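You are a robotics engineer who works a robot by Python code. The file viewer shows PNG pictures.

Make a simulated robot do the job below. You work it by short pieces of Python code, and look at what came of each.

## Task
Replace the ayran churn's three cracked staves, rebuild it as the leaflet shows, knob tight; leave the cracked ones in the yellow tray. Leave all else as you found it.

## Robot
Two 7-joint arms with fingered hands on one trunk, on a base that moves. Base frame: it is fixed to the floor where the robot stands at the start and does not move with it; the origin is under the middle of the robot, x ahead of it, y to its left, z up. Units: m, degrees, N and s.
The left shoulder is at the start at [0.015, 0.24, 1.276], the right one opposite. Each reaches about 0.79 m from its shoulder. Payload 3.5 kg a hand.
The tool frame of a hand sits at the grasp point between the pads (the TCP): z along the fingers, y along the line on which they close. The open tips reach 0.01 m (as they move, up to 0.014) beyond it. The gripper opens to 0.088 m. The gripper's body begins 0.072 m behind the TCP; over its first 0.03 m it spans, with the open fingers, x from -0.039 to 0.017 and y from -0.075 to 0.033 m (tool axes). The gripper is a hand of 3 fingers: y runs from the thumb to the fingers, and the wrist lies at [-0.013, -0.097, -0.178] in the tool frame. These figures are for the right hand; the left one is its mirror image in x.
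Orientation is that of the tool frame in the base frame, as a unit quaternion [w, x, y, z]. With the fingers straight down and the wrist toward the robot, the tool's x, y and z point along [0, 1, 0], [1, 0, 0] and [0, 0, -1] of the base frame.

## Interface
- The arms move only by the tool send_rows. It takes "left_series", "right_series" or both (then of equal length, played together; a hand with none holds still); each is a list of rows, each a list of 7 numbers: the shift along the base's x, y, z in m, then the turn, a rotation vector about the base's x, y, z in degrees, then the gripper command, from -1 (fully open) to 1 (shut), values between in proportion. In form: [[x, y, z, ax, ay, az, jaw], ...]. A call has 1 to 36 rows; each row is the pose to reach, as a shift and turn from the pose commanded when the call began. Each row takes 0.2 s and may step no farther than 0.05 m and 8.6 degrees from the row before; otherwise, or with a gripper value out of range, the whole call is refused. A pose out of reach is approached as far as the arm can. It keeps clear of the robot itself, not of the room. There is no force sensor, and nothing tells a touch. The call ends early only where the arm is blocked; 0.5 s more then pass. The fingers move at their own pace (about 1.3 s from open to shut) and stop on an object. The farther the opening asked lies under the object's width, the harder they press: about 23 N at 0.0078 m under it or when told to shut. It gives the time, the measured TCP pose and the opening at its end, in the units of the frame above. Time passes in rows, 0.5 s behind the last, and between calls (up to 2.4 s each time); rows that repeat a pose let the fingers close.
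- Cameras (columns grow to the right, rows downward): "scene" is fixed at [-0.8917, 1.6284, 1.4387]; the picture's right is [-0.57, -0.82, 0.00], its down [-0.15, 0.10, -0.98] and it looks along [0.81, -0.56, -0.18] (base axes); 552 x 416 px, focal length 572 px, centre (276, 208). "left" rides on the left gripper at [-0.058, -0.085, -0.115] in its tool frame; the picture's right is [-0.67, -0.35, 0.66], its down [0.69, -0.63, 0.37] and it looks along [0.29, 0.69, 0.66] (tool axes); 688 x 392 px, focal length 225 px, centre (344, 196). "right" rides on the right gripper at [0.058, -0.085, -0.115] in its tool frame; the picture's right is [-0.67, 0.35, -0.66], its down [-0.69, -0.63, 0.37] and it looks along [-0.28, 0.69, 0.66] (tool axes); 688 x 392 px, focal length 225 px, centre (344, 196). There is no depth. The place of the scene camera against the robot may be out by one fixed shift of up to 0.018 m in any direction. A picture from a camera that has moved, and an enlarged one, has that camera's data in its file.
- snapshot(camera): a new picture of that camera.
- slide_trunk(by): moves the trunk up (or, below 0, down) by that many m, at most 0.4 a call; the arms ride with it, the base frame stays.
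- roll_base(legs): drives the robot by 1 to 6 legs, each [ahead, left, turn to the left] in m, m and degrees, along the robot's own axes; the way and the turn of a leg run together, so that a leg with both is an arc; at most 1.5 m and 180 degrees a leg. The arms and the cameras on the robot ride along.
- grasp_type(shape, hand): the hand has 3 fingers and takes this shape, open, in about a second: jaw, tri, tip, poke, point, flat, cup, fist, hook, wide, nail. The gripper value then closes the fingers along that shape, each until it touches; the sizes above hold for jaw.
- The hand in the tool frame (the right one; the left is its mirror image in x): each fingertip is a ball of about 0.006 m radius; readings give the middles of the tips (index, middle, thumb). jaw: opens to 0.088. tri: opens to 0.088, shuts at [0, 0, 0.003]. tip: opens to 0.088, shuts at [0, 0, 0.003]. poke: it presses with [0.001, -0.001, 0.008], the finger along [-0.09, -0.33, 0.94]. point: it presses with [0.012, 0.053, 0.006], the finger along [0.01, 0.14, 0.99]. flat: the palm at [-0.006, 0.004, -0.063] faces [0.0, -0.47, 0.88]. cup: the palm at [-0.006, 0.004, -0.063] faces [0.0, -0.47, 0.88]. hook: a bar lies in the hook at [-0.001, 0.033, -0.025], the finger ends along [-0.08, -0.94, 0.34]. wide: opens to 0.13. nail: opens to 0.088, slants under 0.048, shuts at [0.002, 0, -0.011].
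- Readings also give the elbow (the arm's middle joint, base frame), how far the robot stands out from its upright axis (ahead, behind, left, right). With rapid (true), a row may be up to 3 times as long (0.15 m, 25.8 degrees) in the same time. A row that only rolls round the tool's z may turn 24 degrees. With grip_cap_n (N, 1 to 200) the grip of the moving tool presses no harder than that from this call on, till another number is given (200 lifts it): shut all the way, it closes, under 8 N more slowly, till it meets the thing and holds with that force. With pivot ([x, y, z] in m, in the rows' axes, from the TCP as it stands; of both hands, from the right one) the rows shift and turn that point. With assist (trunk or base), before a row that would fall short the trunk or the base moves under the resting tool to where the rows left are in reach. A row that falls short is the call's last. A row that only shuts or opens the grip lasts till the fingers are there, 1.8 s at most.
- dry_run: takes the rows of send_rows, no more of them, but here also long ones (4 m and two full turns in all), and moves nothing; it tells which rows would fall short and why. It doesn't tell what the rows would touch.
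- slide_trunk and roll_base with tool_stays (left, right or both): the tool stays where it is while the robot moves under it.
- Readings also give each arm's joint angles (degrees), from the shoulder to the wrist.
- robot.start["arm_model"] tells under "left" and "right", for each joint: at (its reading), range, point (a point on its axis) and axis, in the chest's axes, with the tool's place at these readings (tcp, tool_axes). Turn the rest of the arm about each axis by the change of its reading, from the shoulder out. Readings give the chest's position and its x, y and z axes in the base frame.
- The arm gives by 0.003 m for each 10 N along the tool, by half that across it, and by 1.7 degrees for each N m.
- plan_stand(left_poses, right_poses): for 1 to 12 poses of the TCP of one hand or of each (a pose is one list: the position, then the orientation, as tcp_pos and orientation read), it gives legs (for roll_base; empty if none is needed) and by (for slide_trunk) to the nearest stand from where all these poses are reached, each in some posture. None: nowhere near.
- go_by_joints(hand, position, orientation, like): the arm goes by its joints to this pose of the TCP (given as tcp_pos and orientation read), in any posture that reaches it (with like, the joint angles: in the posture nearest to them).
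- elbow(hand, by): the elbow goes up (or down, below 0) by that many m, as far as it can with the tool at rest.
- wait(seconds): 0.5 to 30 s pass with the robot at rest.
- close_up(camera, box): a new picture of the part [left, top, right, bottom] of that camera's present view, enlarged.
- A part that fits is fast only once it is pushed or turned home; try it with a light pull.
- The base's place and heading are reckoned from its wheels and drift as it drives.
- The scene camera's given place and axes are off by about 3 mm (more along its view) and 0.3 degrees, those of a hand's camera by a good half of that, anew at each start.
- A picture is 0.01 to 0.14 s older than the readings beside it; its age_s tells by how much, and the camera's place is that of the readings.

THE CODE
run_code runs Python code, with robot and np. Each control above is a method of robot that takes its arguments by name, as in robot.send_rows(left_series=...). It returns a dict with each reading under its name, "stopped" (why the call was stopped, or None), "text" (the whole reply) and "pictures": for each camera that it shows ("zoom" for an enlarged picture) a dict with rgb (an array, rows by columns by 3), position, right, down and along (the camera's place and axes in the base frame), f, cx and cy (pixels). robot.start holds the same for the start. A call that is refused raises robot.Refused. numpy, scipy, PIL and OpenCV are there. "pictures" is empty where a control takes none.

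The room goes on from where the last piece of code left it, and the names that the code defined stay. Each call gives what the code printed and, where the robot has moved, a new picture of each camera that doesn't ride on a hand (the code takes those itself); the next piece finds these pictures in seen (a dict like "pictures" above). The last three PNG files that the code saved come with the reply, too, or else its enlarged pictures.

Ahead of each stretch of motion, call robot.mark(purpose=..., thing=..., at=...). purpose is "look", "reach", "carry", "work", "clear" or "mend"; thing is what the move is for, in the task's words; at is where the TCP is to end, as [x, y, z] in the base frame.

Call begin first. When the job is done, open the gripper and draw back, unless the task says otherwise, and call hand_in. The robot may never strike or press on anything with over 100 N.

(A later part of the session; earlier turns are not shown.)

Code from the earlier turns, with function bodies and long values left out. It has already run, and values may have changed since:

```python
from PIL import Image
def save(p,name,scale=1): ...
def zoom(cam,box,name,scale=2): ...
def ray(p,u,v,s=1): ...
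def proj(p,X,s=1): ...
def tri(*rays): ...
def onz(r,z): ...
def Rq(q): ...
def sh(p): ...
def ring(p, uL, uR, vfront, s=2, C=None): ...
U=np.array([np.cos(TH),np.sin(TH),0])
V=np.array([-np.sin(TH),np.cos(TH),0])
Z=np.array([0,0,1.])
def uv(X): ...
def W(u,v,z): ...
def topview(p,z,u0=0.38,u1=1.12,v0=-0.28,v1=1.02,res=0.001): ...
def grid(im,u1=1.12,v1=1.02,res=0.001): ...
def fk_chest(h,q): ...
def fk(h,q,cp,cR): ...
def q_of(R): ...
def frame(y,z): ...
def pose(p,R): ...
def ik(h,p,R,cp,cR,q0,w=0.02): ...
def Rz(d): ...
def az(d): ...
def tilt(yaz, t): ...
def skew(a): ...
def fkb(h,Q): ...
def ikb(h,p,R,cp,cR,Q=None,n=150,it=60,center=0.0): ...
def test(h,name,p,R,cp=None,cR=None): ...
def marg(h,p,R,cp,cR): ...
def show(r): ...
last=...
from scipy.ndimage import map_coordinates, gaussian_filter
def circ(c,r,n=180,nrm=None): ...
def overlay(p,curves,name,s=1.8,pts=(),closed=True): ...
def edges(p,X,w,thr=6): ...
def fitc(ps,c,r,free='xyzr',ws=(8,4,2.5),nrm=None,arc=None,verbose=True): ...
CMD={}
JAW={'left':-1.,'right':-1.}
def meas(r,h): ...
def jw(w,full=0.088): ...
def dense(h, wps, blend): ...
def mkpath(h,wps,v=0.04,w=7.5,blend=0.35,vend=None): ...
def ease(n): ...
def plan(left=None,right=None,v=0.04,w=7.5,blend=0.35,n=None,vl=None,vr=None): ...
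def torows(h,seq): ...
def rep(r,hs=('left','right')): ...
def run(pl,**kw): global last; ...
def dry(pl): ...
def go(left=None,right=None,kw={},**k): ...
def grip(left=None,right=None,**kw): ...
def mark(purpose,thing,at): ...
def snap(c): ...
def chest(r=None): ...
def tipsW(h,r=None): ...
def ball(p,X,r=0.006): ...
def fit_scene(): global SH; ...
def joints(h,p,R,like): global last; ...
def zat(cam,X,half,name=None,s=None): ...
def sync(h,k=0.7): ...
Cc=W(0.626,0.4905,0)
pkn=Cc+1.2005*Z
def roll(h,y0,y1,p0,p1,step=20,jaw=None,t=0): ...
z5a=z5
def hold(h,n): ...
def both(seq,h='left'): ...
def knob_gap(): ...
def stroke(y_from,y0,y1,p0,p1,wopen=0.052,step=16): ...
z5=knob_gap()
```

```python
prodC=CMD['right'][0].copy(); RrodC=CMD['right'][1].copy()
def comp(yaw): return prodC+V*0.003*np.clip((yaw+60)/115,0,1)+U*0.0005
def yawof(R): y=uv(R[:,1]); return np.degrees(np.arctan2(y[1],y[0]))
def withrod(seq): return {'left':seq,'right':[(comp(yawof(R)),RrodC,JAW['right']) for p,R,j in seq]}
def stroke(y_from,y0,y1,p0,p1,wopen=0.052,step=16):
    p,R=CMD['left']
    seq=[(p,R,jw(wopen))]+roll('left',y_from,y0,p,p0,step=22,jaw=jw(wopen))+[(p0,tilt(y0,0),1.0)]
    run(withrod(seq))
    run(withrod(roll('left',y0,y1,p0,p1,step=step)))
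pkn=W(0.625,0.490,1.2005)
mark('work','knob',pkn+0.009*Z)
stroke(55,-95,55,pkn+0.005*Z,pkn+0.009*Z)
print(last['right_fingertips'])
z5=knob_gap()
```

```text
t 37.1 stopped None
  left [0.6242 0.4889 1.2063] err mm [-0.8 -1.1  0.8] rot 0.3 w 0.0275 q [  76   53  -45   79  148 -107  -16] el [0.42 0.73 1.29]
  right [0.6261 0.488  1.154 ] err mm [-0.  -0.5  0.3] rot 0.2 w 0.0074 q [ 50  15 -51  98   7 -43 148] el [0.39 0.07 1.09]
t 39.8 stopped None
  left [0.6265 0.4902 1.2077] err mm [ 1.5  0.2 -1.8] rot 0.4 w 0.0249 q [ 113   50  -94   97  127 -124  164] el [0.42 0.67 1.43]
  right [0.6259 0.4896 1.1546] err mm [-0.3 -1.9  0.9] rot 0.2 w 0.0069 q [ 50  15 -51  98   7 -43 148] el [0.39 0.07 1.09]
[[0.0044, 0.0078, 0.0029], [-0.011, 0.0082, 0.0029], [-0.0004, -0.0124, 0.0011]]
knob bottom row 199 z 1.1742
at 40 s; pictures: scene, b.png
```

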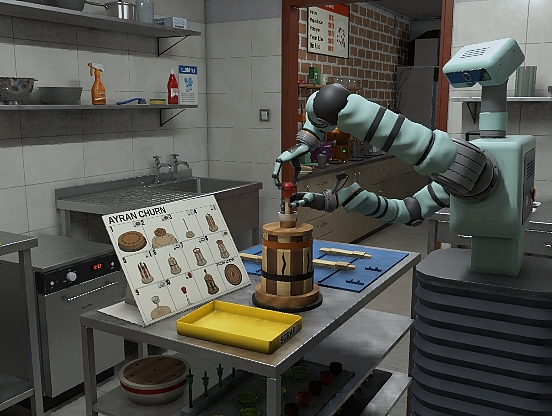

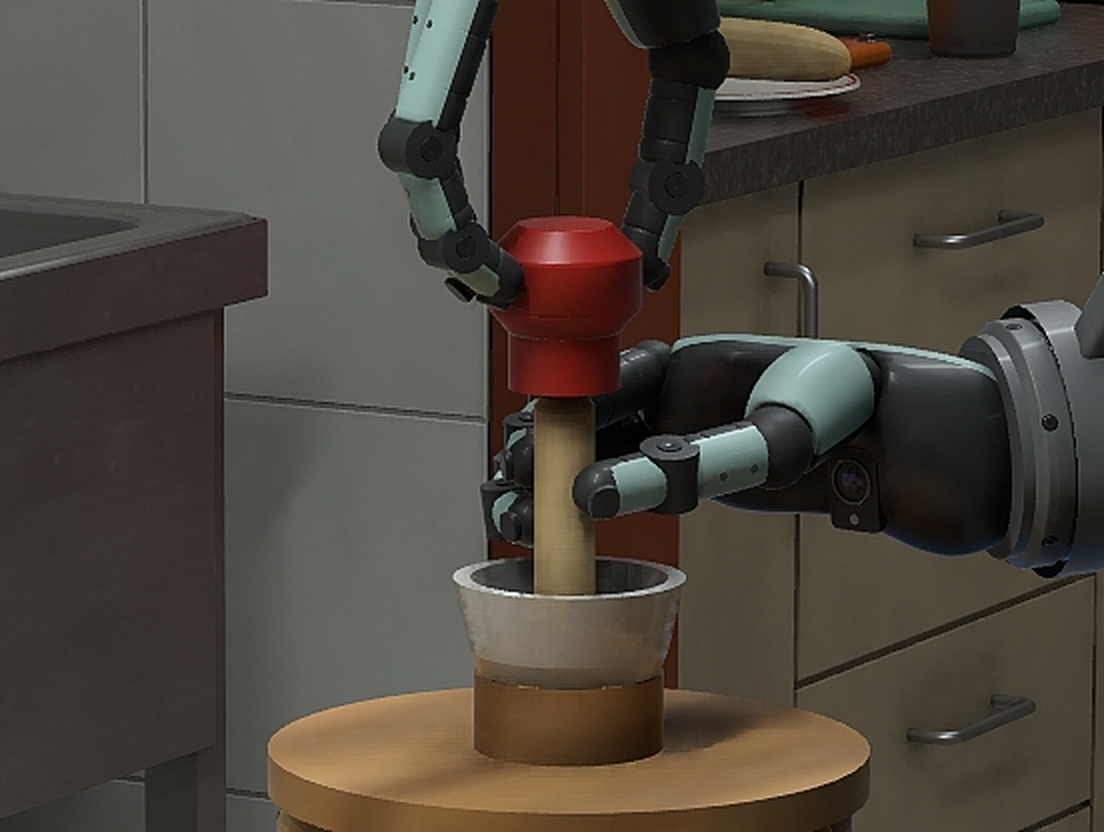

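```python
def crop(p,c,hw,hh,s): 
    im=Image.fromarray(p['rgb']).crop((c[0]-hw,c[1]-hh,c[0]+hw,c[1]+hh)); return im.resize((im.width*s,im.height*s),Image.BICUBIC)
a=crop(z5a,(282,200),45,60,6); b=crop(z5,(282,200),45,60,6)
im=Image.new('RGB',(a.width*2,a.height)); im.paste(a,(0,0)); im.paste(b,(a.width,0)); im.point(lambda x:min(255,int(255*(x/255)**0.7))).save('a.png')
z4=zat('left',Cc+1.19*Z,45,'b.png'); z6=zat('right',Cc+1.18*Z,50,'c.png'); print(last['left_fingertips'])
```

```text
[[-0.0059, 0.0199, 0.0035], [0.0085, 0.0207, 0.0024], [0.0001, -0.0199, 0.0016]]
at 40 s; pictures: a.png, b.png, c.png
```

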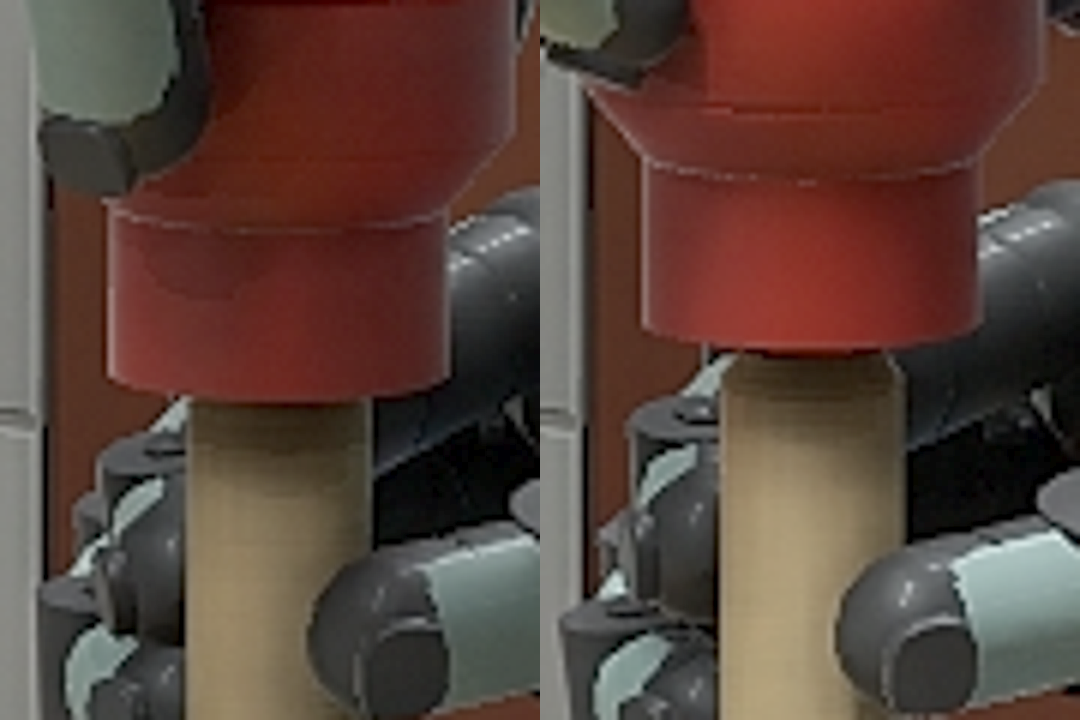

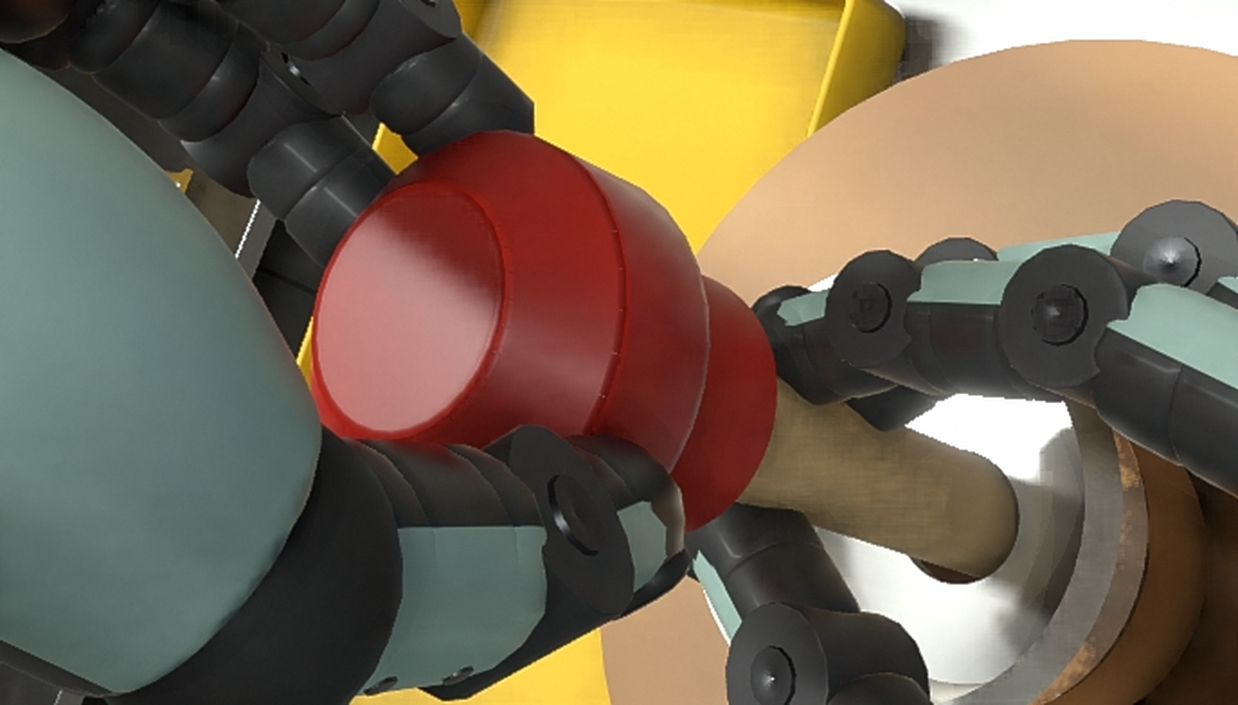

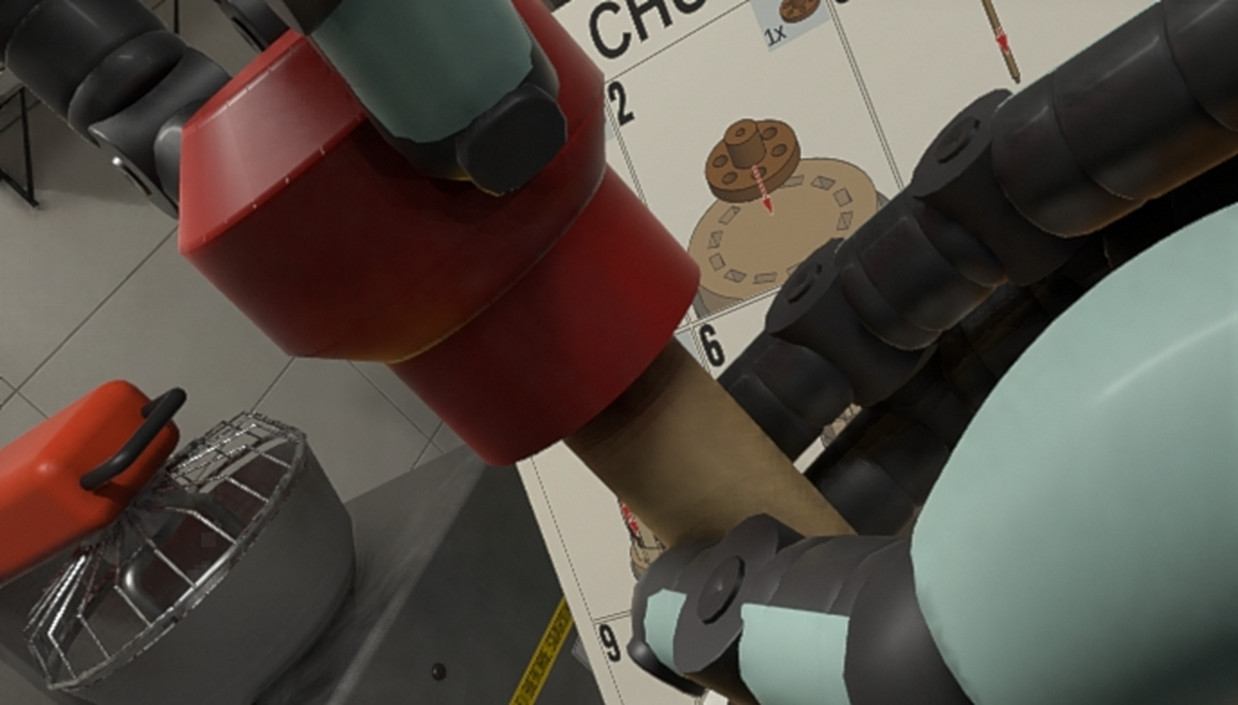

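```python
def gapview(n='a.png'):
    z=zat('scene',Cc+1.17*Z,35); a=crop(z5a,(282,190),45,70,5); b=crop(z,(282,190),45,70,5)
    im=Image.new('RGB',(a.width*2,a.height)); im.paste(a,(0,0)); im.paste(b,(a.width,0)); im.point(lambda x:min(255,int(255*(x/255)**0.7))).save(n); return z
mark('work','knob',pkn+0.005*Z)
stroke(55,-95,55,pkn+0.0025*Z,pkn+0.0055*Z)
print(last['right_fingertips'])
z5=gapview()
```

```text
t 44.7 stopped None
  left [0.626  0.4905 1.2033] err mm [1.  0.5 0.3] rot 0.1 w 0.0269 q [  76   53  -45   79  147 -107  -17] el [0.42 0.73 1.28]
  right [0.6255 0.4875 1.1542] err mm [-0.6 -1.   0.5] rot 0.2 w 0.0074 q [ 50  15 -51  98   7 -43 148] el [0.39 0.07 1.09]
t 47.5 stopped None
  left [0.6252 0.4899 1.2054] err mm [ 0.2 -0.1 -0.6] rot 0.6 w 0.0229 q [ 113   50  -94   98  126 -123  165] el [0.41 0.67 1.43]
  right [0.6267 0.4884 1.1548] err mm [ 0.6 -3.1  1.1] rot 0.3 w 0.007 q [ 50  15 -51  98   7 -43 148] el [0.39 0.07 1.09]
[[0.0017, 0.0084, 0.0037], [-0.0089, 0.0095, 0.0042], [-0.0004, -0.0124, 0.0011]]
at 48 s; pictures: scene, a.png
```

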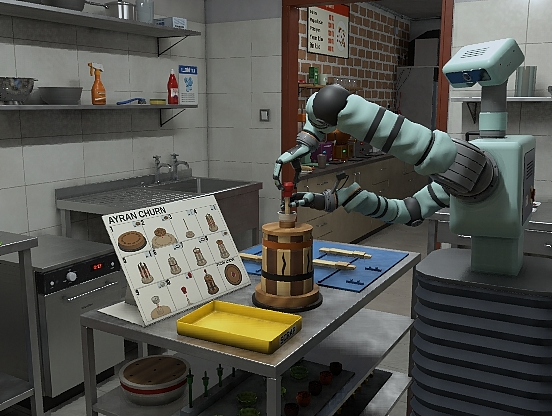

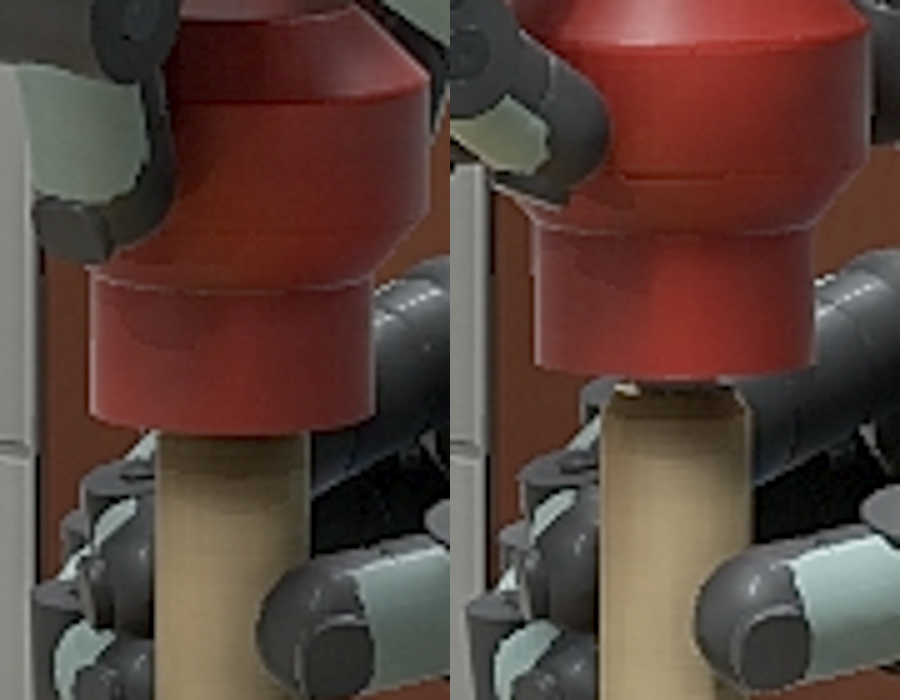

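```python
mark('work','knob',pkn+0.007*Z)
stroke(55,-95,55,pkn+0.0035*Z,pkn+0.007*Z)
print(last['right_fingertips'])
z5=gapview()
```

```text
t 52.5 stopped None
  left [0.6248 0.4898 1.2059] err mm [-0.2 -0.2  1.9] rot 0.1 w 0.0274 q [  77   54  -46   79  148 -107  -17] el [0.42 0.73 1.29]
  right [0.6261 0.4867 1.1546] err mm [-0.  -1.8  0.9] rot 0.1 w 0.0065 q [ 50  15 -51  98   7 -43 148] el [0.39 0.07 1.09]
t 55.7 stopped None
  left [0.626  0.4903 1.2065] err mm [ 1.   0.3 -1. ] rot 0.6 w 0.0242 q [ 113   50  -94   98  126 -123  164] el [0.41 0.67 1.43]
  right [0.6251 0.4891 1.1544] err mm [-1.1 -2.4  0.7] rot 0.2 w 0.0068 q [ 50  15 -51  98   7 -43 148] el [0.39 0.07 1.09]
[[0.0051, 0.0086, 0.0031], [-0.0089, 0.0095, 0.0042], [0.0015, -0.0125, 0.0019]]
at 56 s; pictures: scene, a.png
```

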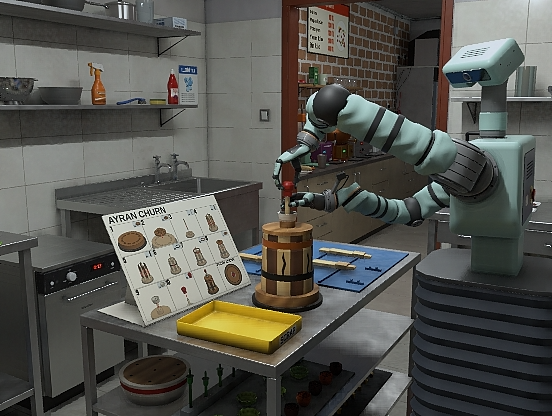

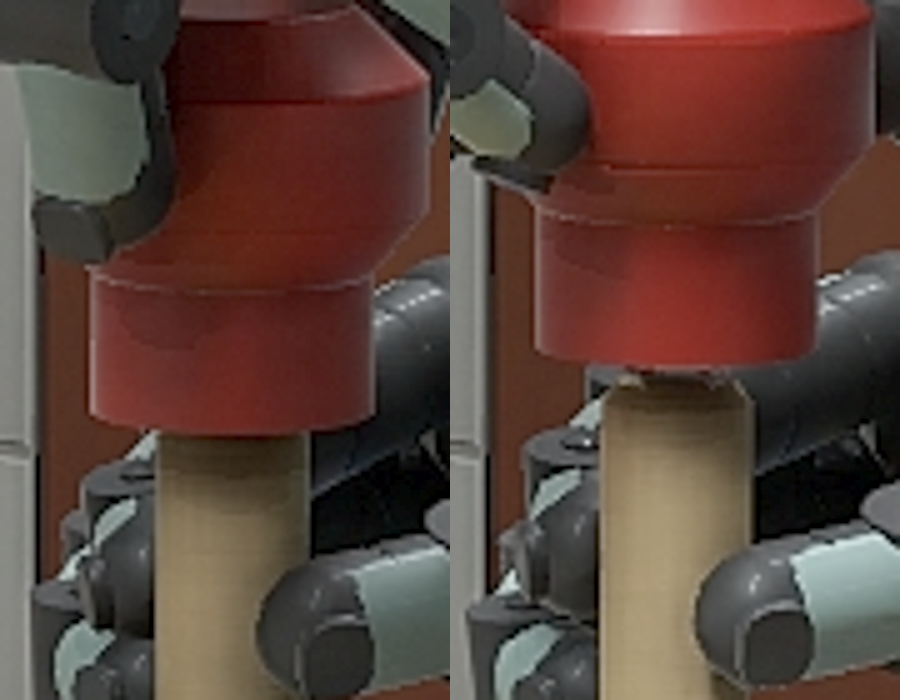

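```python
z5p=z5
mark('work','knob',pkn+0.011*Z)
run(withrod([(pkn+0.009*Z,tilt(55,0),1.0),(pkn+0.011*Z,tilt(55,0),1.0)]))
print(last['right_fingertips'],last['left_fingertips'])
z5=gapview()
```

```text
t 56.4 stopped None
  left [0.6254 0.4897 1.2088] err mm [ 0.4 -0.3 -2.7] rot 0.3 w 0.0241 q [ 113   50  -94   98  127 -124  164] el [0.42 0.66 1.43]
  right [0.6254 0.4903 1.1551] err mm [-0.7 -1.3  1.4] rot 0.4 w 0.0068 q [ 50  15 -51  98   7 -43 148] el [0.39 0.07 1.09]
[[0.0051, 0.0086, 0.0031], [-0.0089, 0.0095, 0.0042], [0.0015, -0.0125, 0.0019]] [[-0.0051, 0.02, 0.0039], [0.01, 0.0198, 0.004], [0.0008, -0.0212, 0.002]]
at 56 s; pictures: scene, a.png
```

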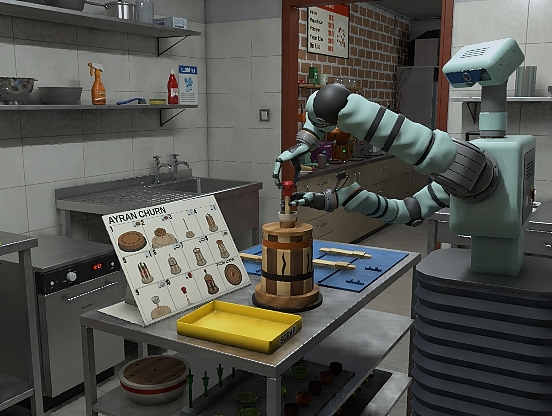

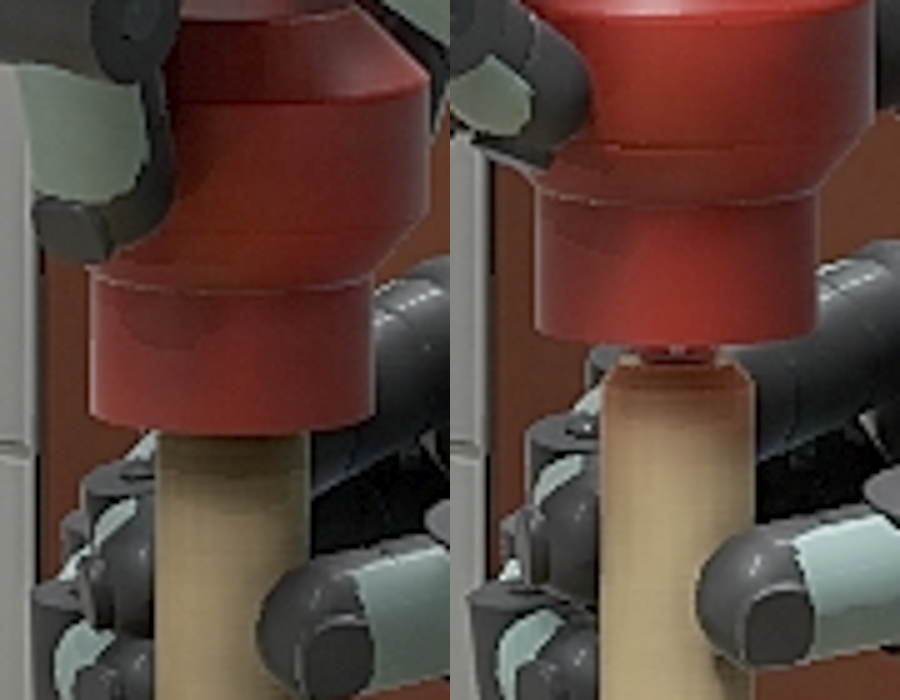

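```python
def rodtex():
    z=zat('right',Cc+1.163*Z,33); 
    th=np.radians(np.linspace(150,300,200)); zs=np.linspace(1.174,1.150,200)
    return z
g0=rodtex()
mark('work','knob',pkn+0.006*Z)
stroke(55,-95,55,pkn+0.004*Z,pkn+0.0065*Z)
g1=rodtex()
def enh(p):
    im=p['rgb'].astype(float).mean(2); d=gaussian_filter(im,1.2)/(gaussian_filter(im,10)+1); return np.clip(128+(d-1)*1500,0,255).astype(np.uint8)
Image.fromarray(np.vstack([np.hstack([g0['rgb'],g1['rgb']]),np.repeat(np.hstack([enh(g0),enh(g1)])[...,None],3,2)])).save('c.png')
z5=gapview()
```

```text
t 61.1 stopped None
  left [0.6253 0.4895 1.2043] err mm [ 0.3 -0.5 -0.2] rot 0.2 w 0.0301 q [  77   53  -46   79  147 -107  -17] el [0.42 0.73 1.29]
  right [0.6263 0.4875 1.1543] err mm [ 0.2 -1.   0.6] rot 0.3 w 0.006 q [ 50  15 -51  98   7 -43 148] el [0.39 0.07 1.09]
t 63.8 stopped None
  left [0.6265 0.4898 1.207 ] err mm [ 1.5 -0.2  0. ] rot 0.6 w 0.0242 q [ 113   50  -94   98  126 -123  164] el [0.41 0.67 1.43]
  right [0.627  0.4892 1.1545] err mm [ 0.8 -2.4  0.8] rot 0.3 w 0.0071 q [ 50  15 -51  98   7 -43 148] el [0.39 0.07 1.09]
at 64 s; pictures: scene, c.png, a.png
```

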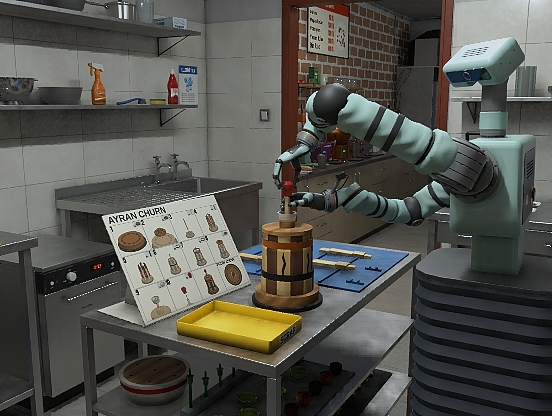

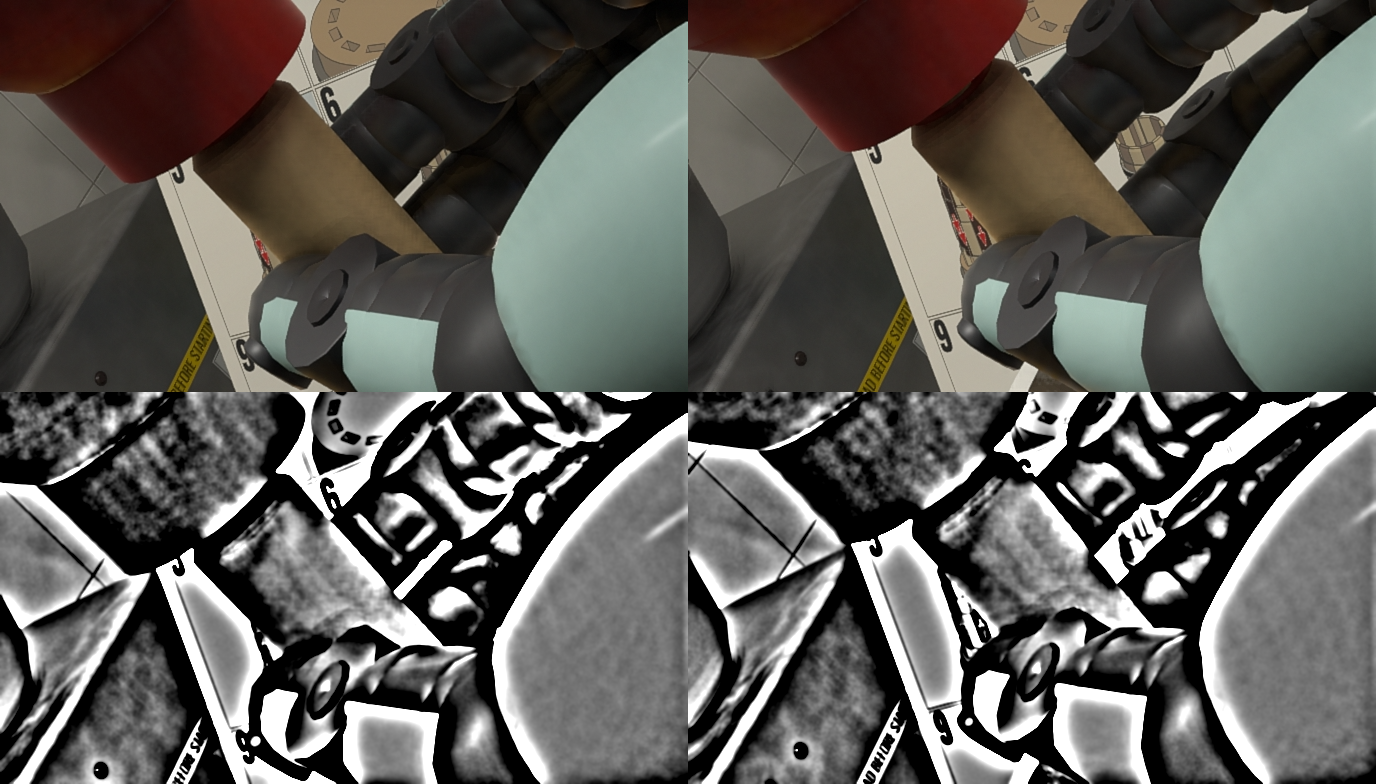

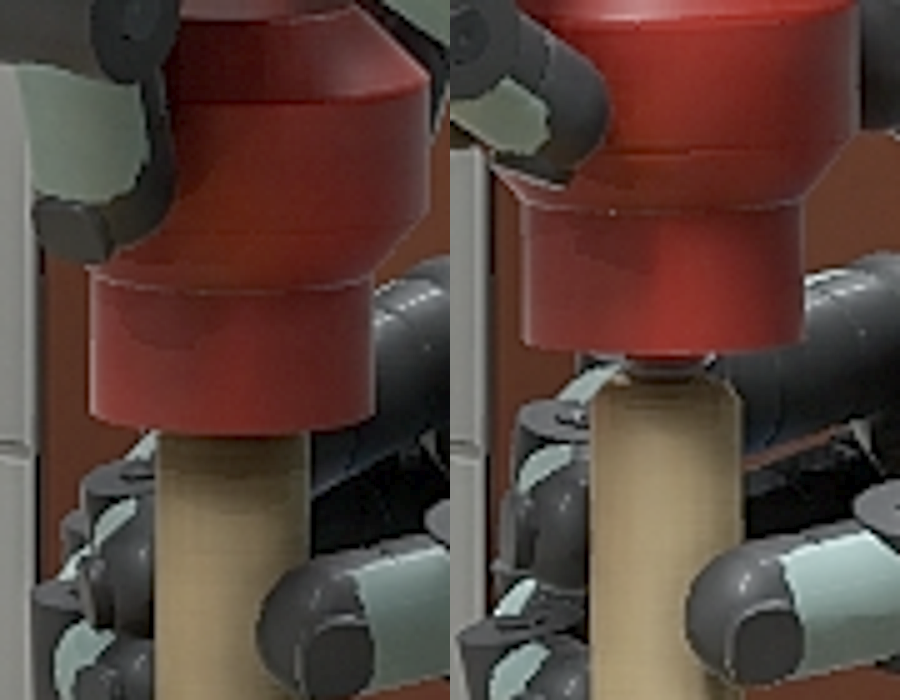

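```python
mark('work','knob',pkn+0.009*Z)
stroke(55,-95,55,pkn+0.005*Z,pkn+0.0095*Z)
z5=gapview()
```

```text
t 68.7 stopped None
  left [0.6251 0.4913 1.2048] err mm [ 0.1  1.3 -0.7] rot 0.4 w 0.0261 q [  76   53  -44   79  147 -107  -16] el [0.42 0.74 1.29]
  right [0.626  0.4881 1.1556] err mm [-0.1 -0.5  1.9] rot 0.1 w 0.0079 q [ 50  15 -51  98   6 -43 148] el [0.39 0.07 1.09]
t 71.3 stopped None
  left [0.6268 0.4886 1.2094] err mm [ 1.8 -1.4 -0.6] rot 0.2 w 0.0243 q [ 113   50  -94   98  126 -122  164] el [0.41 0.66 1.43]
  right [0.6256 0.4892 1.1555] err mm [-0.6 -2.3  1.8] rot 0.3 w 0.008 q [ 50  15 -51  98   6 -43 148] el [0.39 0.08 1.09]
at 71 s; pictures: scene, a.png
```

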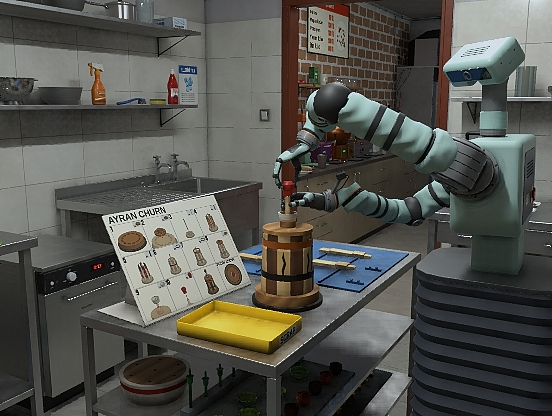

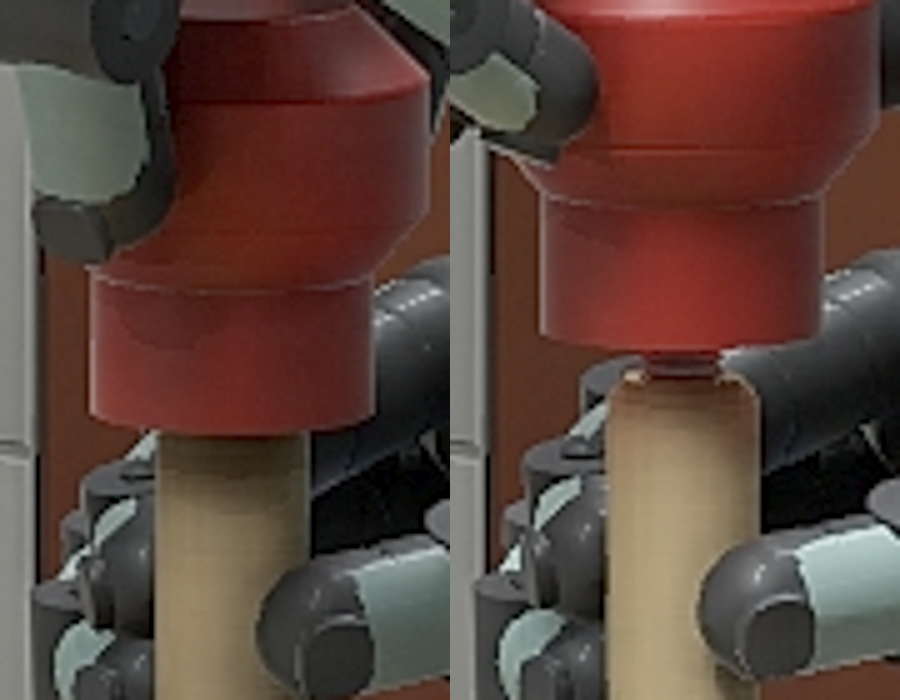

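```python
print([l for l in last['text'].split('\n') if 'allow' in l])
p=pkn+0.005*Z
dry({'left':roll('left',55,-115,p,p,step=20)+roll('left',-115,80,p,p,step=20)})
dry({'left':roll('left',55,-105,p,p,step=20)+roll('left',-105,70,p,p,step=20)})
```

```text
["left joints allow a turn about the tool's z of: [170.0, -40.0]", "right joints allow a turn about the tool's z of: [70.0, -320.0]"]
dry 21 every row is in reach
left fingertips at the last pose, as now bent (base frame): [[0.348, 0.733, 1.203], [0.336, 0.729, 1.203], [0.354, 0.692, 1.204]]
dry 19 every row is in reach
left fingertips at the last pose, as now bent (base frame): [[0.352, 0.733, 1.203], [0.339, 0.731, 1.203], [0.351, 0.692, 1.204]]
at 71 s; pictures: scene
```

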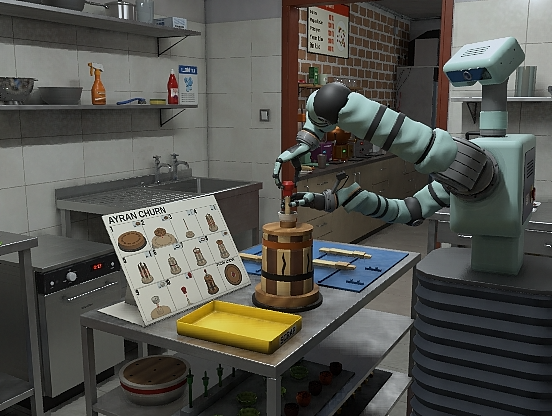

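```python
mark('work','knob',pkn+0.008*Z)
stroke(55,-108,72,pkn+0.005*Z,pkn+0.008*Z,step=16)
z5=gapview(); g1=zat('right',Cc+1.172*Z,33,'c.png')
```

```text
t 76.6 stopped None
  left [0.6238 0.4899 1.2057] err mm [-1.2 -0.1  0.2] rot 0.2 w 0.0264 q [  79   50  -47   71  156 -118  -24] el [0.43 0.71 1.29]
  right [0.6265 0.4869 1.154 ] err mm [ 0.3 -1.7  0.3] rot 0.2 w 0.0076 q [ 50  15 -51  98   7 -43 148] el [0.39 0.07 1.09]
t 79.6 stopped None
  left [0.6255 0.49   1.2067] err mm [ 0.5  0.  -1.8] rot 0.3 w 0.0251 q [ 122   43 -108   89  139 -120  173] el [0.41 0.62 1.46]
  right [0.6261 0.4894 1.1553] err mm [-0.  -2.2  1.6] rot 0.3 w 0.0071 q [ 50  15 -51  97   7 -43 148] el [0.39 0.07 1.09]
at 80 s; pictures: scene, a.png, c.png
```

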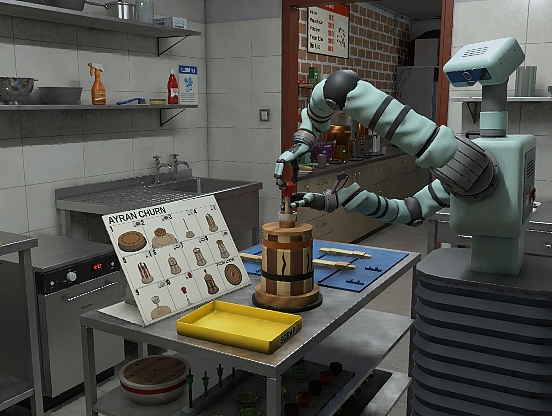

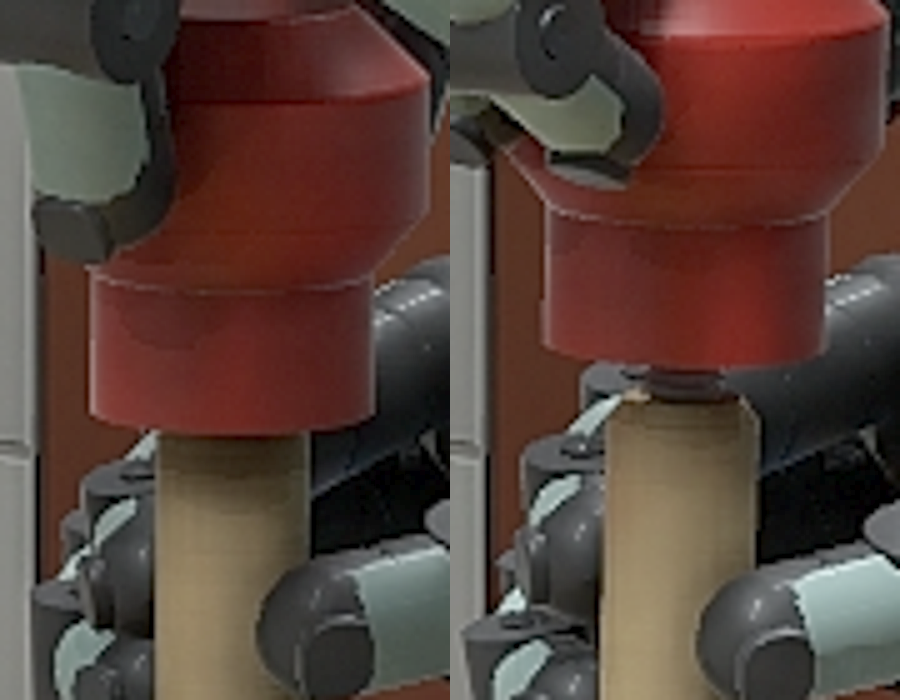

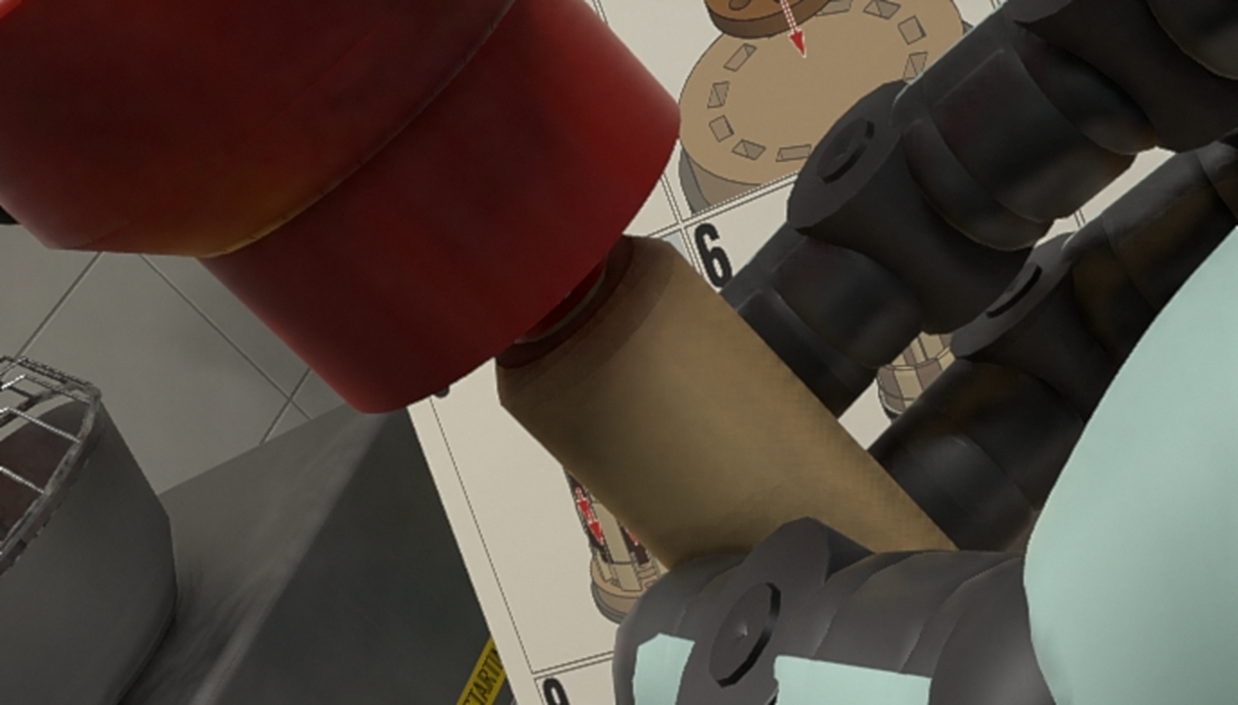

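```python
mark('work','knob',pkn+0.0095*Z)
stroke(72,-108,72,pkn+0.005*Z,pkn+0.0095*Z,step=16)
z5=gapview(); g1=zat('right',Cc+1.172*Z,33,'c.png')
```

```text
t 85.0 stopped None
  left [0.6261 0.4895 1.2042] err mm [ 1.1 -0.5 -1.3] rot 0.3 w 0.0292 q [  84   53  -57   72  159 -110  -31] el [0.42 0.72 1.32]
  right [0.6262 0.4864 1.1538] err mm [ 0.1 -2.1  0.1] rot 0.2 w 0.0069 q [ 50  15 -51  98   7 -43 148] el [0.39 0.07 1.09]
t 88.8 stopped None
  left [0.6242 0.4894 1.2092] err mm [-0.8 -0.6 -0.8] rot 0.3 w 0.0247 q [ 126   42 -114   89  140 -114  169] el [0.4  0.61 1.47]
  right [0.6255 0.4904 1.1529] err mm [-0.7 -1.2 -0.8] rot 0.3 w 0.0065 q [ 50  14 -51  98   7 -43 147] el [0.39 0.07 1.09]
at 89 s; pictures: scene, a.png, c.png
```

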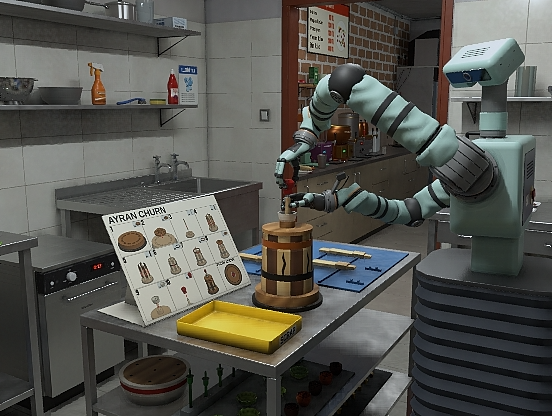

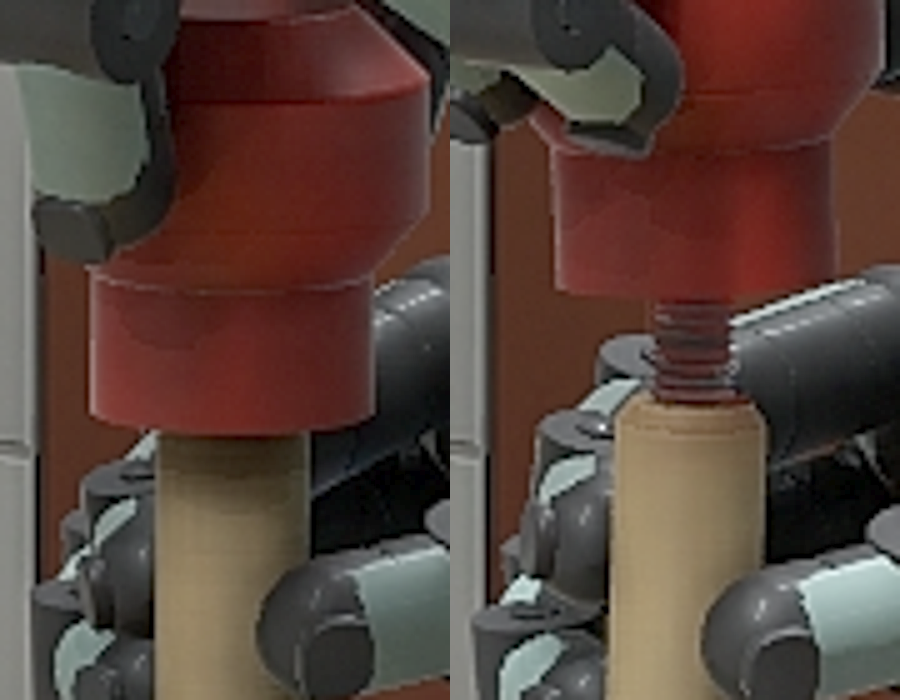

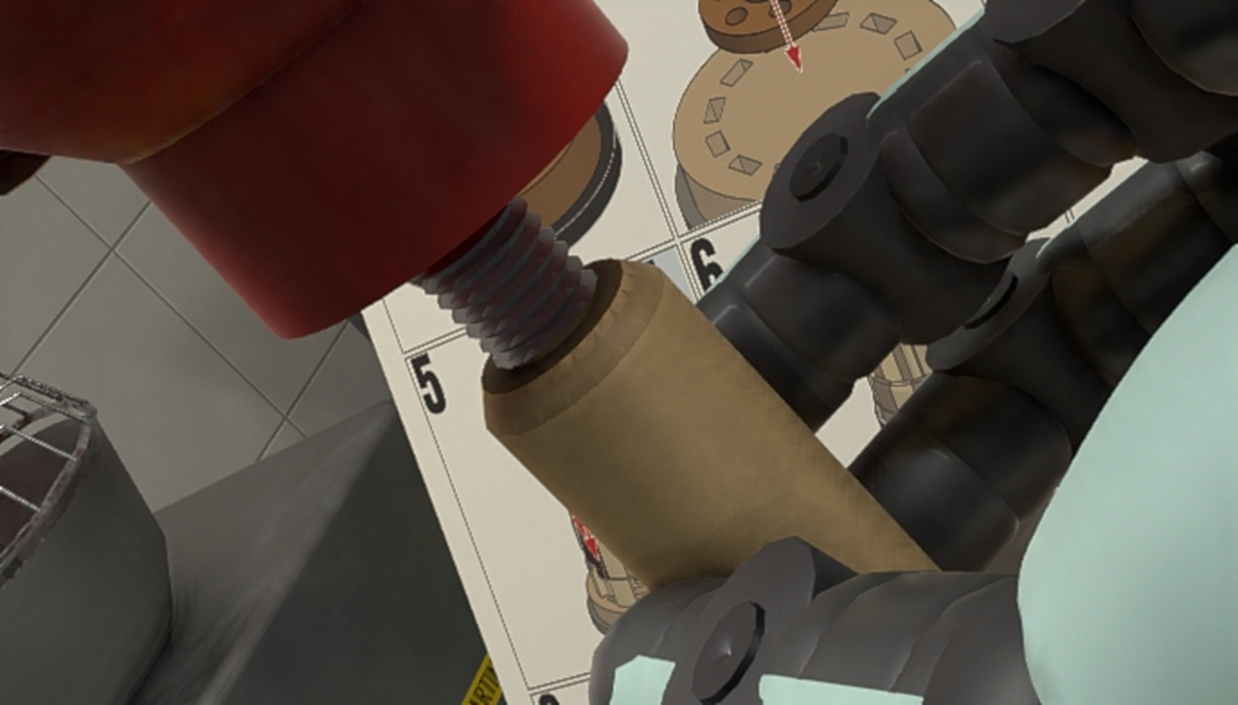

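```python
KP=W(0.49,0.612,0); ZT=0.8815
mark('carry','knob',KP+0.925*Z)
p0=CMD['left'][0]
run(withrod([(p0+0.008*Z,tilt(72,0),1.0),(p0+0.022*Z,tilt(72,0),1.0)]))
Rcup=tilt(0,40); pcup=Cc+1.127*Z-0.001*V
L=[(p0+0.035*Z+0.03*V-0.02*U,tilt(45,0),None),(KP+1.13*Z+0.02*V,tilt(-25,0),None),(KP+0.93*Z,tilt(-45,0),None)]
Rr=[(prodC,RrodC,jw(0.074)),(prodC,RrodC,None),(prodC-0.004*Z,tilt(-3,55),None),(pcup+0.004*Z,Rcup,None)]
pl=plan(left=L,right=Rr); dry(pl)
```

```text
t 90.4 stopped None
  left [0.6261 0.49   1.2321] err mm [ 1.1 -0.   0.1] rot 0.3 w 0.0255 q [ 129   42 -114   88  142 -116  168] el [0.4  0.61 1.48]
  right [0.626 0.49  1.154] err mm [-0.2 -1.5  0.3] rot 0.1 w 0.0065 q [ 50  14 -51  98   7 -43 147] el [0.39 0.07 1.09]
dry 19 every row is in reach
left fingertips at the last pose, as now bent (base frame): [[0.193, 0.754, 0.927], [0.196, 0.766, 0.927], [0.155, 0.772, 0.928]]
right fingertips at the last pose, as now bent (base frame): [[0.353, 0.723, 1.135], [0.36, 0.711, 1.122], [0.338, 0.708, 1.13]]
at 91 s; pictures: scene
```

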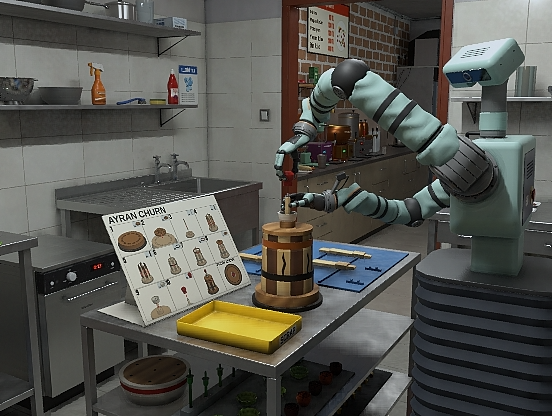

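```python
zk=zat('scene',Cc+1.19*Z,35,'a.png'); kl=last
mark('carry','knob',KP+0.93*Z)
run(pl)
zk2=zat('scene',KP+0.91*Z,35,'b.png'); g=zat('right',Cc+1.14*Z,70,'c.png')
overlay(g,[circ(Cc+1.133*Z,0.0272),circ(Cc+1.0925*Z,0.0703),circ(Cc+1.172*Z,0.005)]+[ball(g,t) for t in tipsW('right')],'c.png')
overlay(sh(zk2),[circ(KP+ZT*Z,0.013),circ(KP+0.905*Z,0.013)]+[ball(sh(zk2),t) for t in tipsW('left')],'b.png',2)
```

```text
t 95.5 stopped None
  left [0.4907 0.6115 0.9303] err mm [ 0.7 -0.5  0.3] rot 0.2 w 0.0252 q [  64   87 -100  121   53  -18   34] el [0.28 0.85 1.3 ]
  right [0.6245 0.4888 1.1307] err mm [-1.5 -0.7 -0.3] rot 0.2 w 0.0733 q [ 81  22 -68  91  60 -67 125] el [0.46 0.08 1.25]
at 96 s; pictures: scene, a.png, c.png, b.png
```

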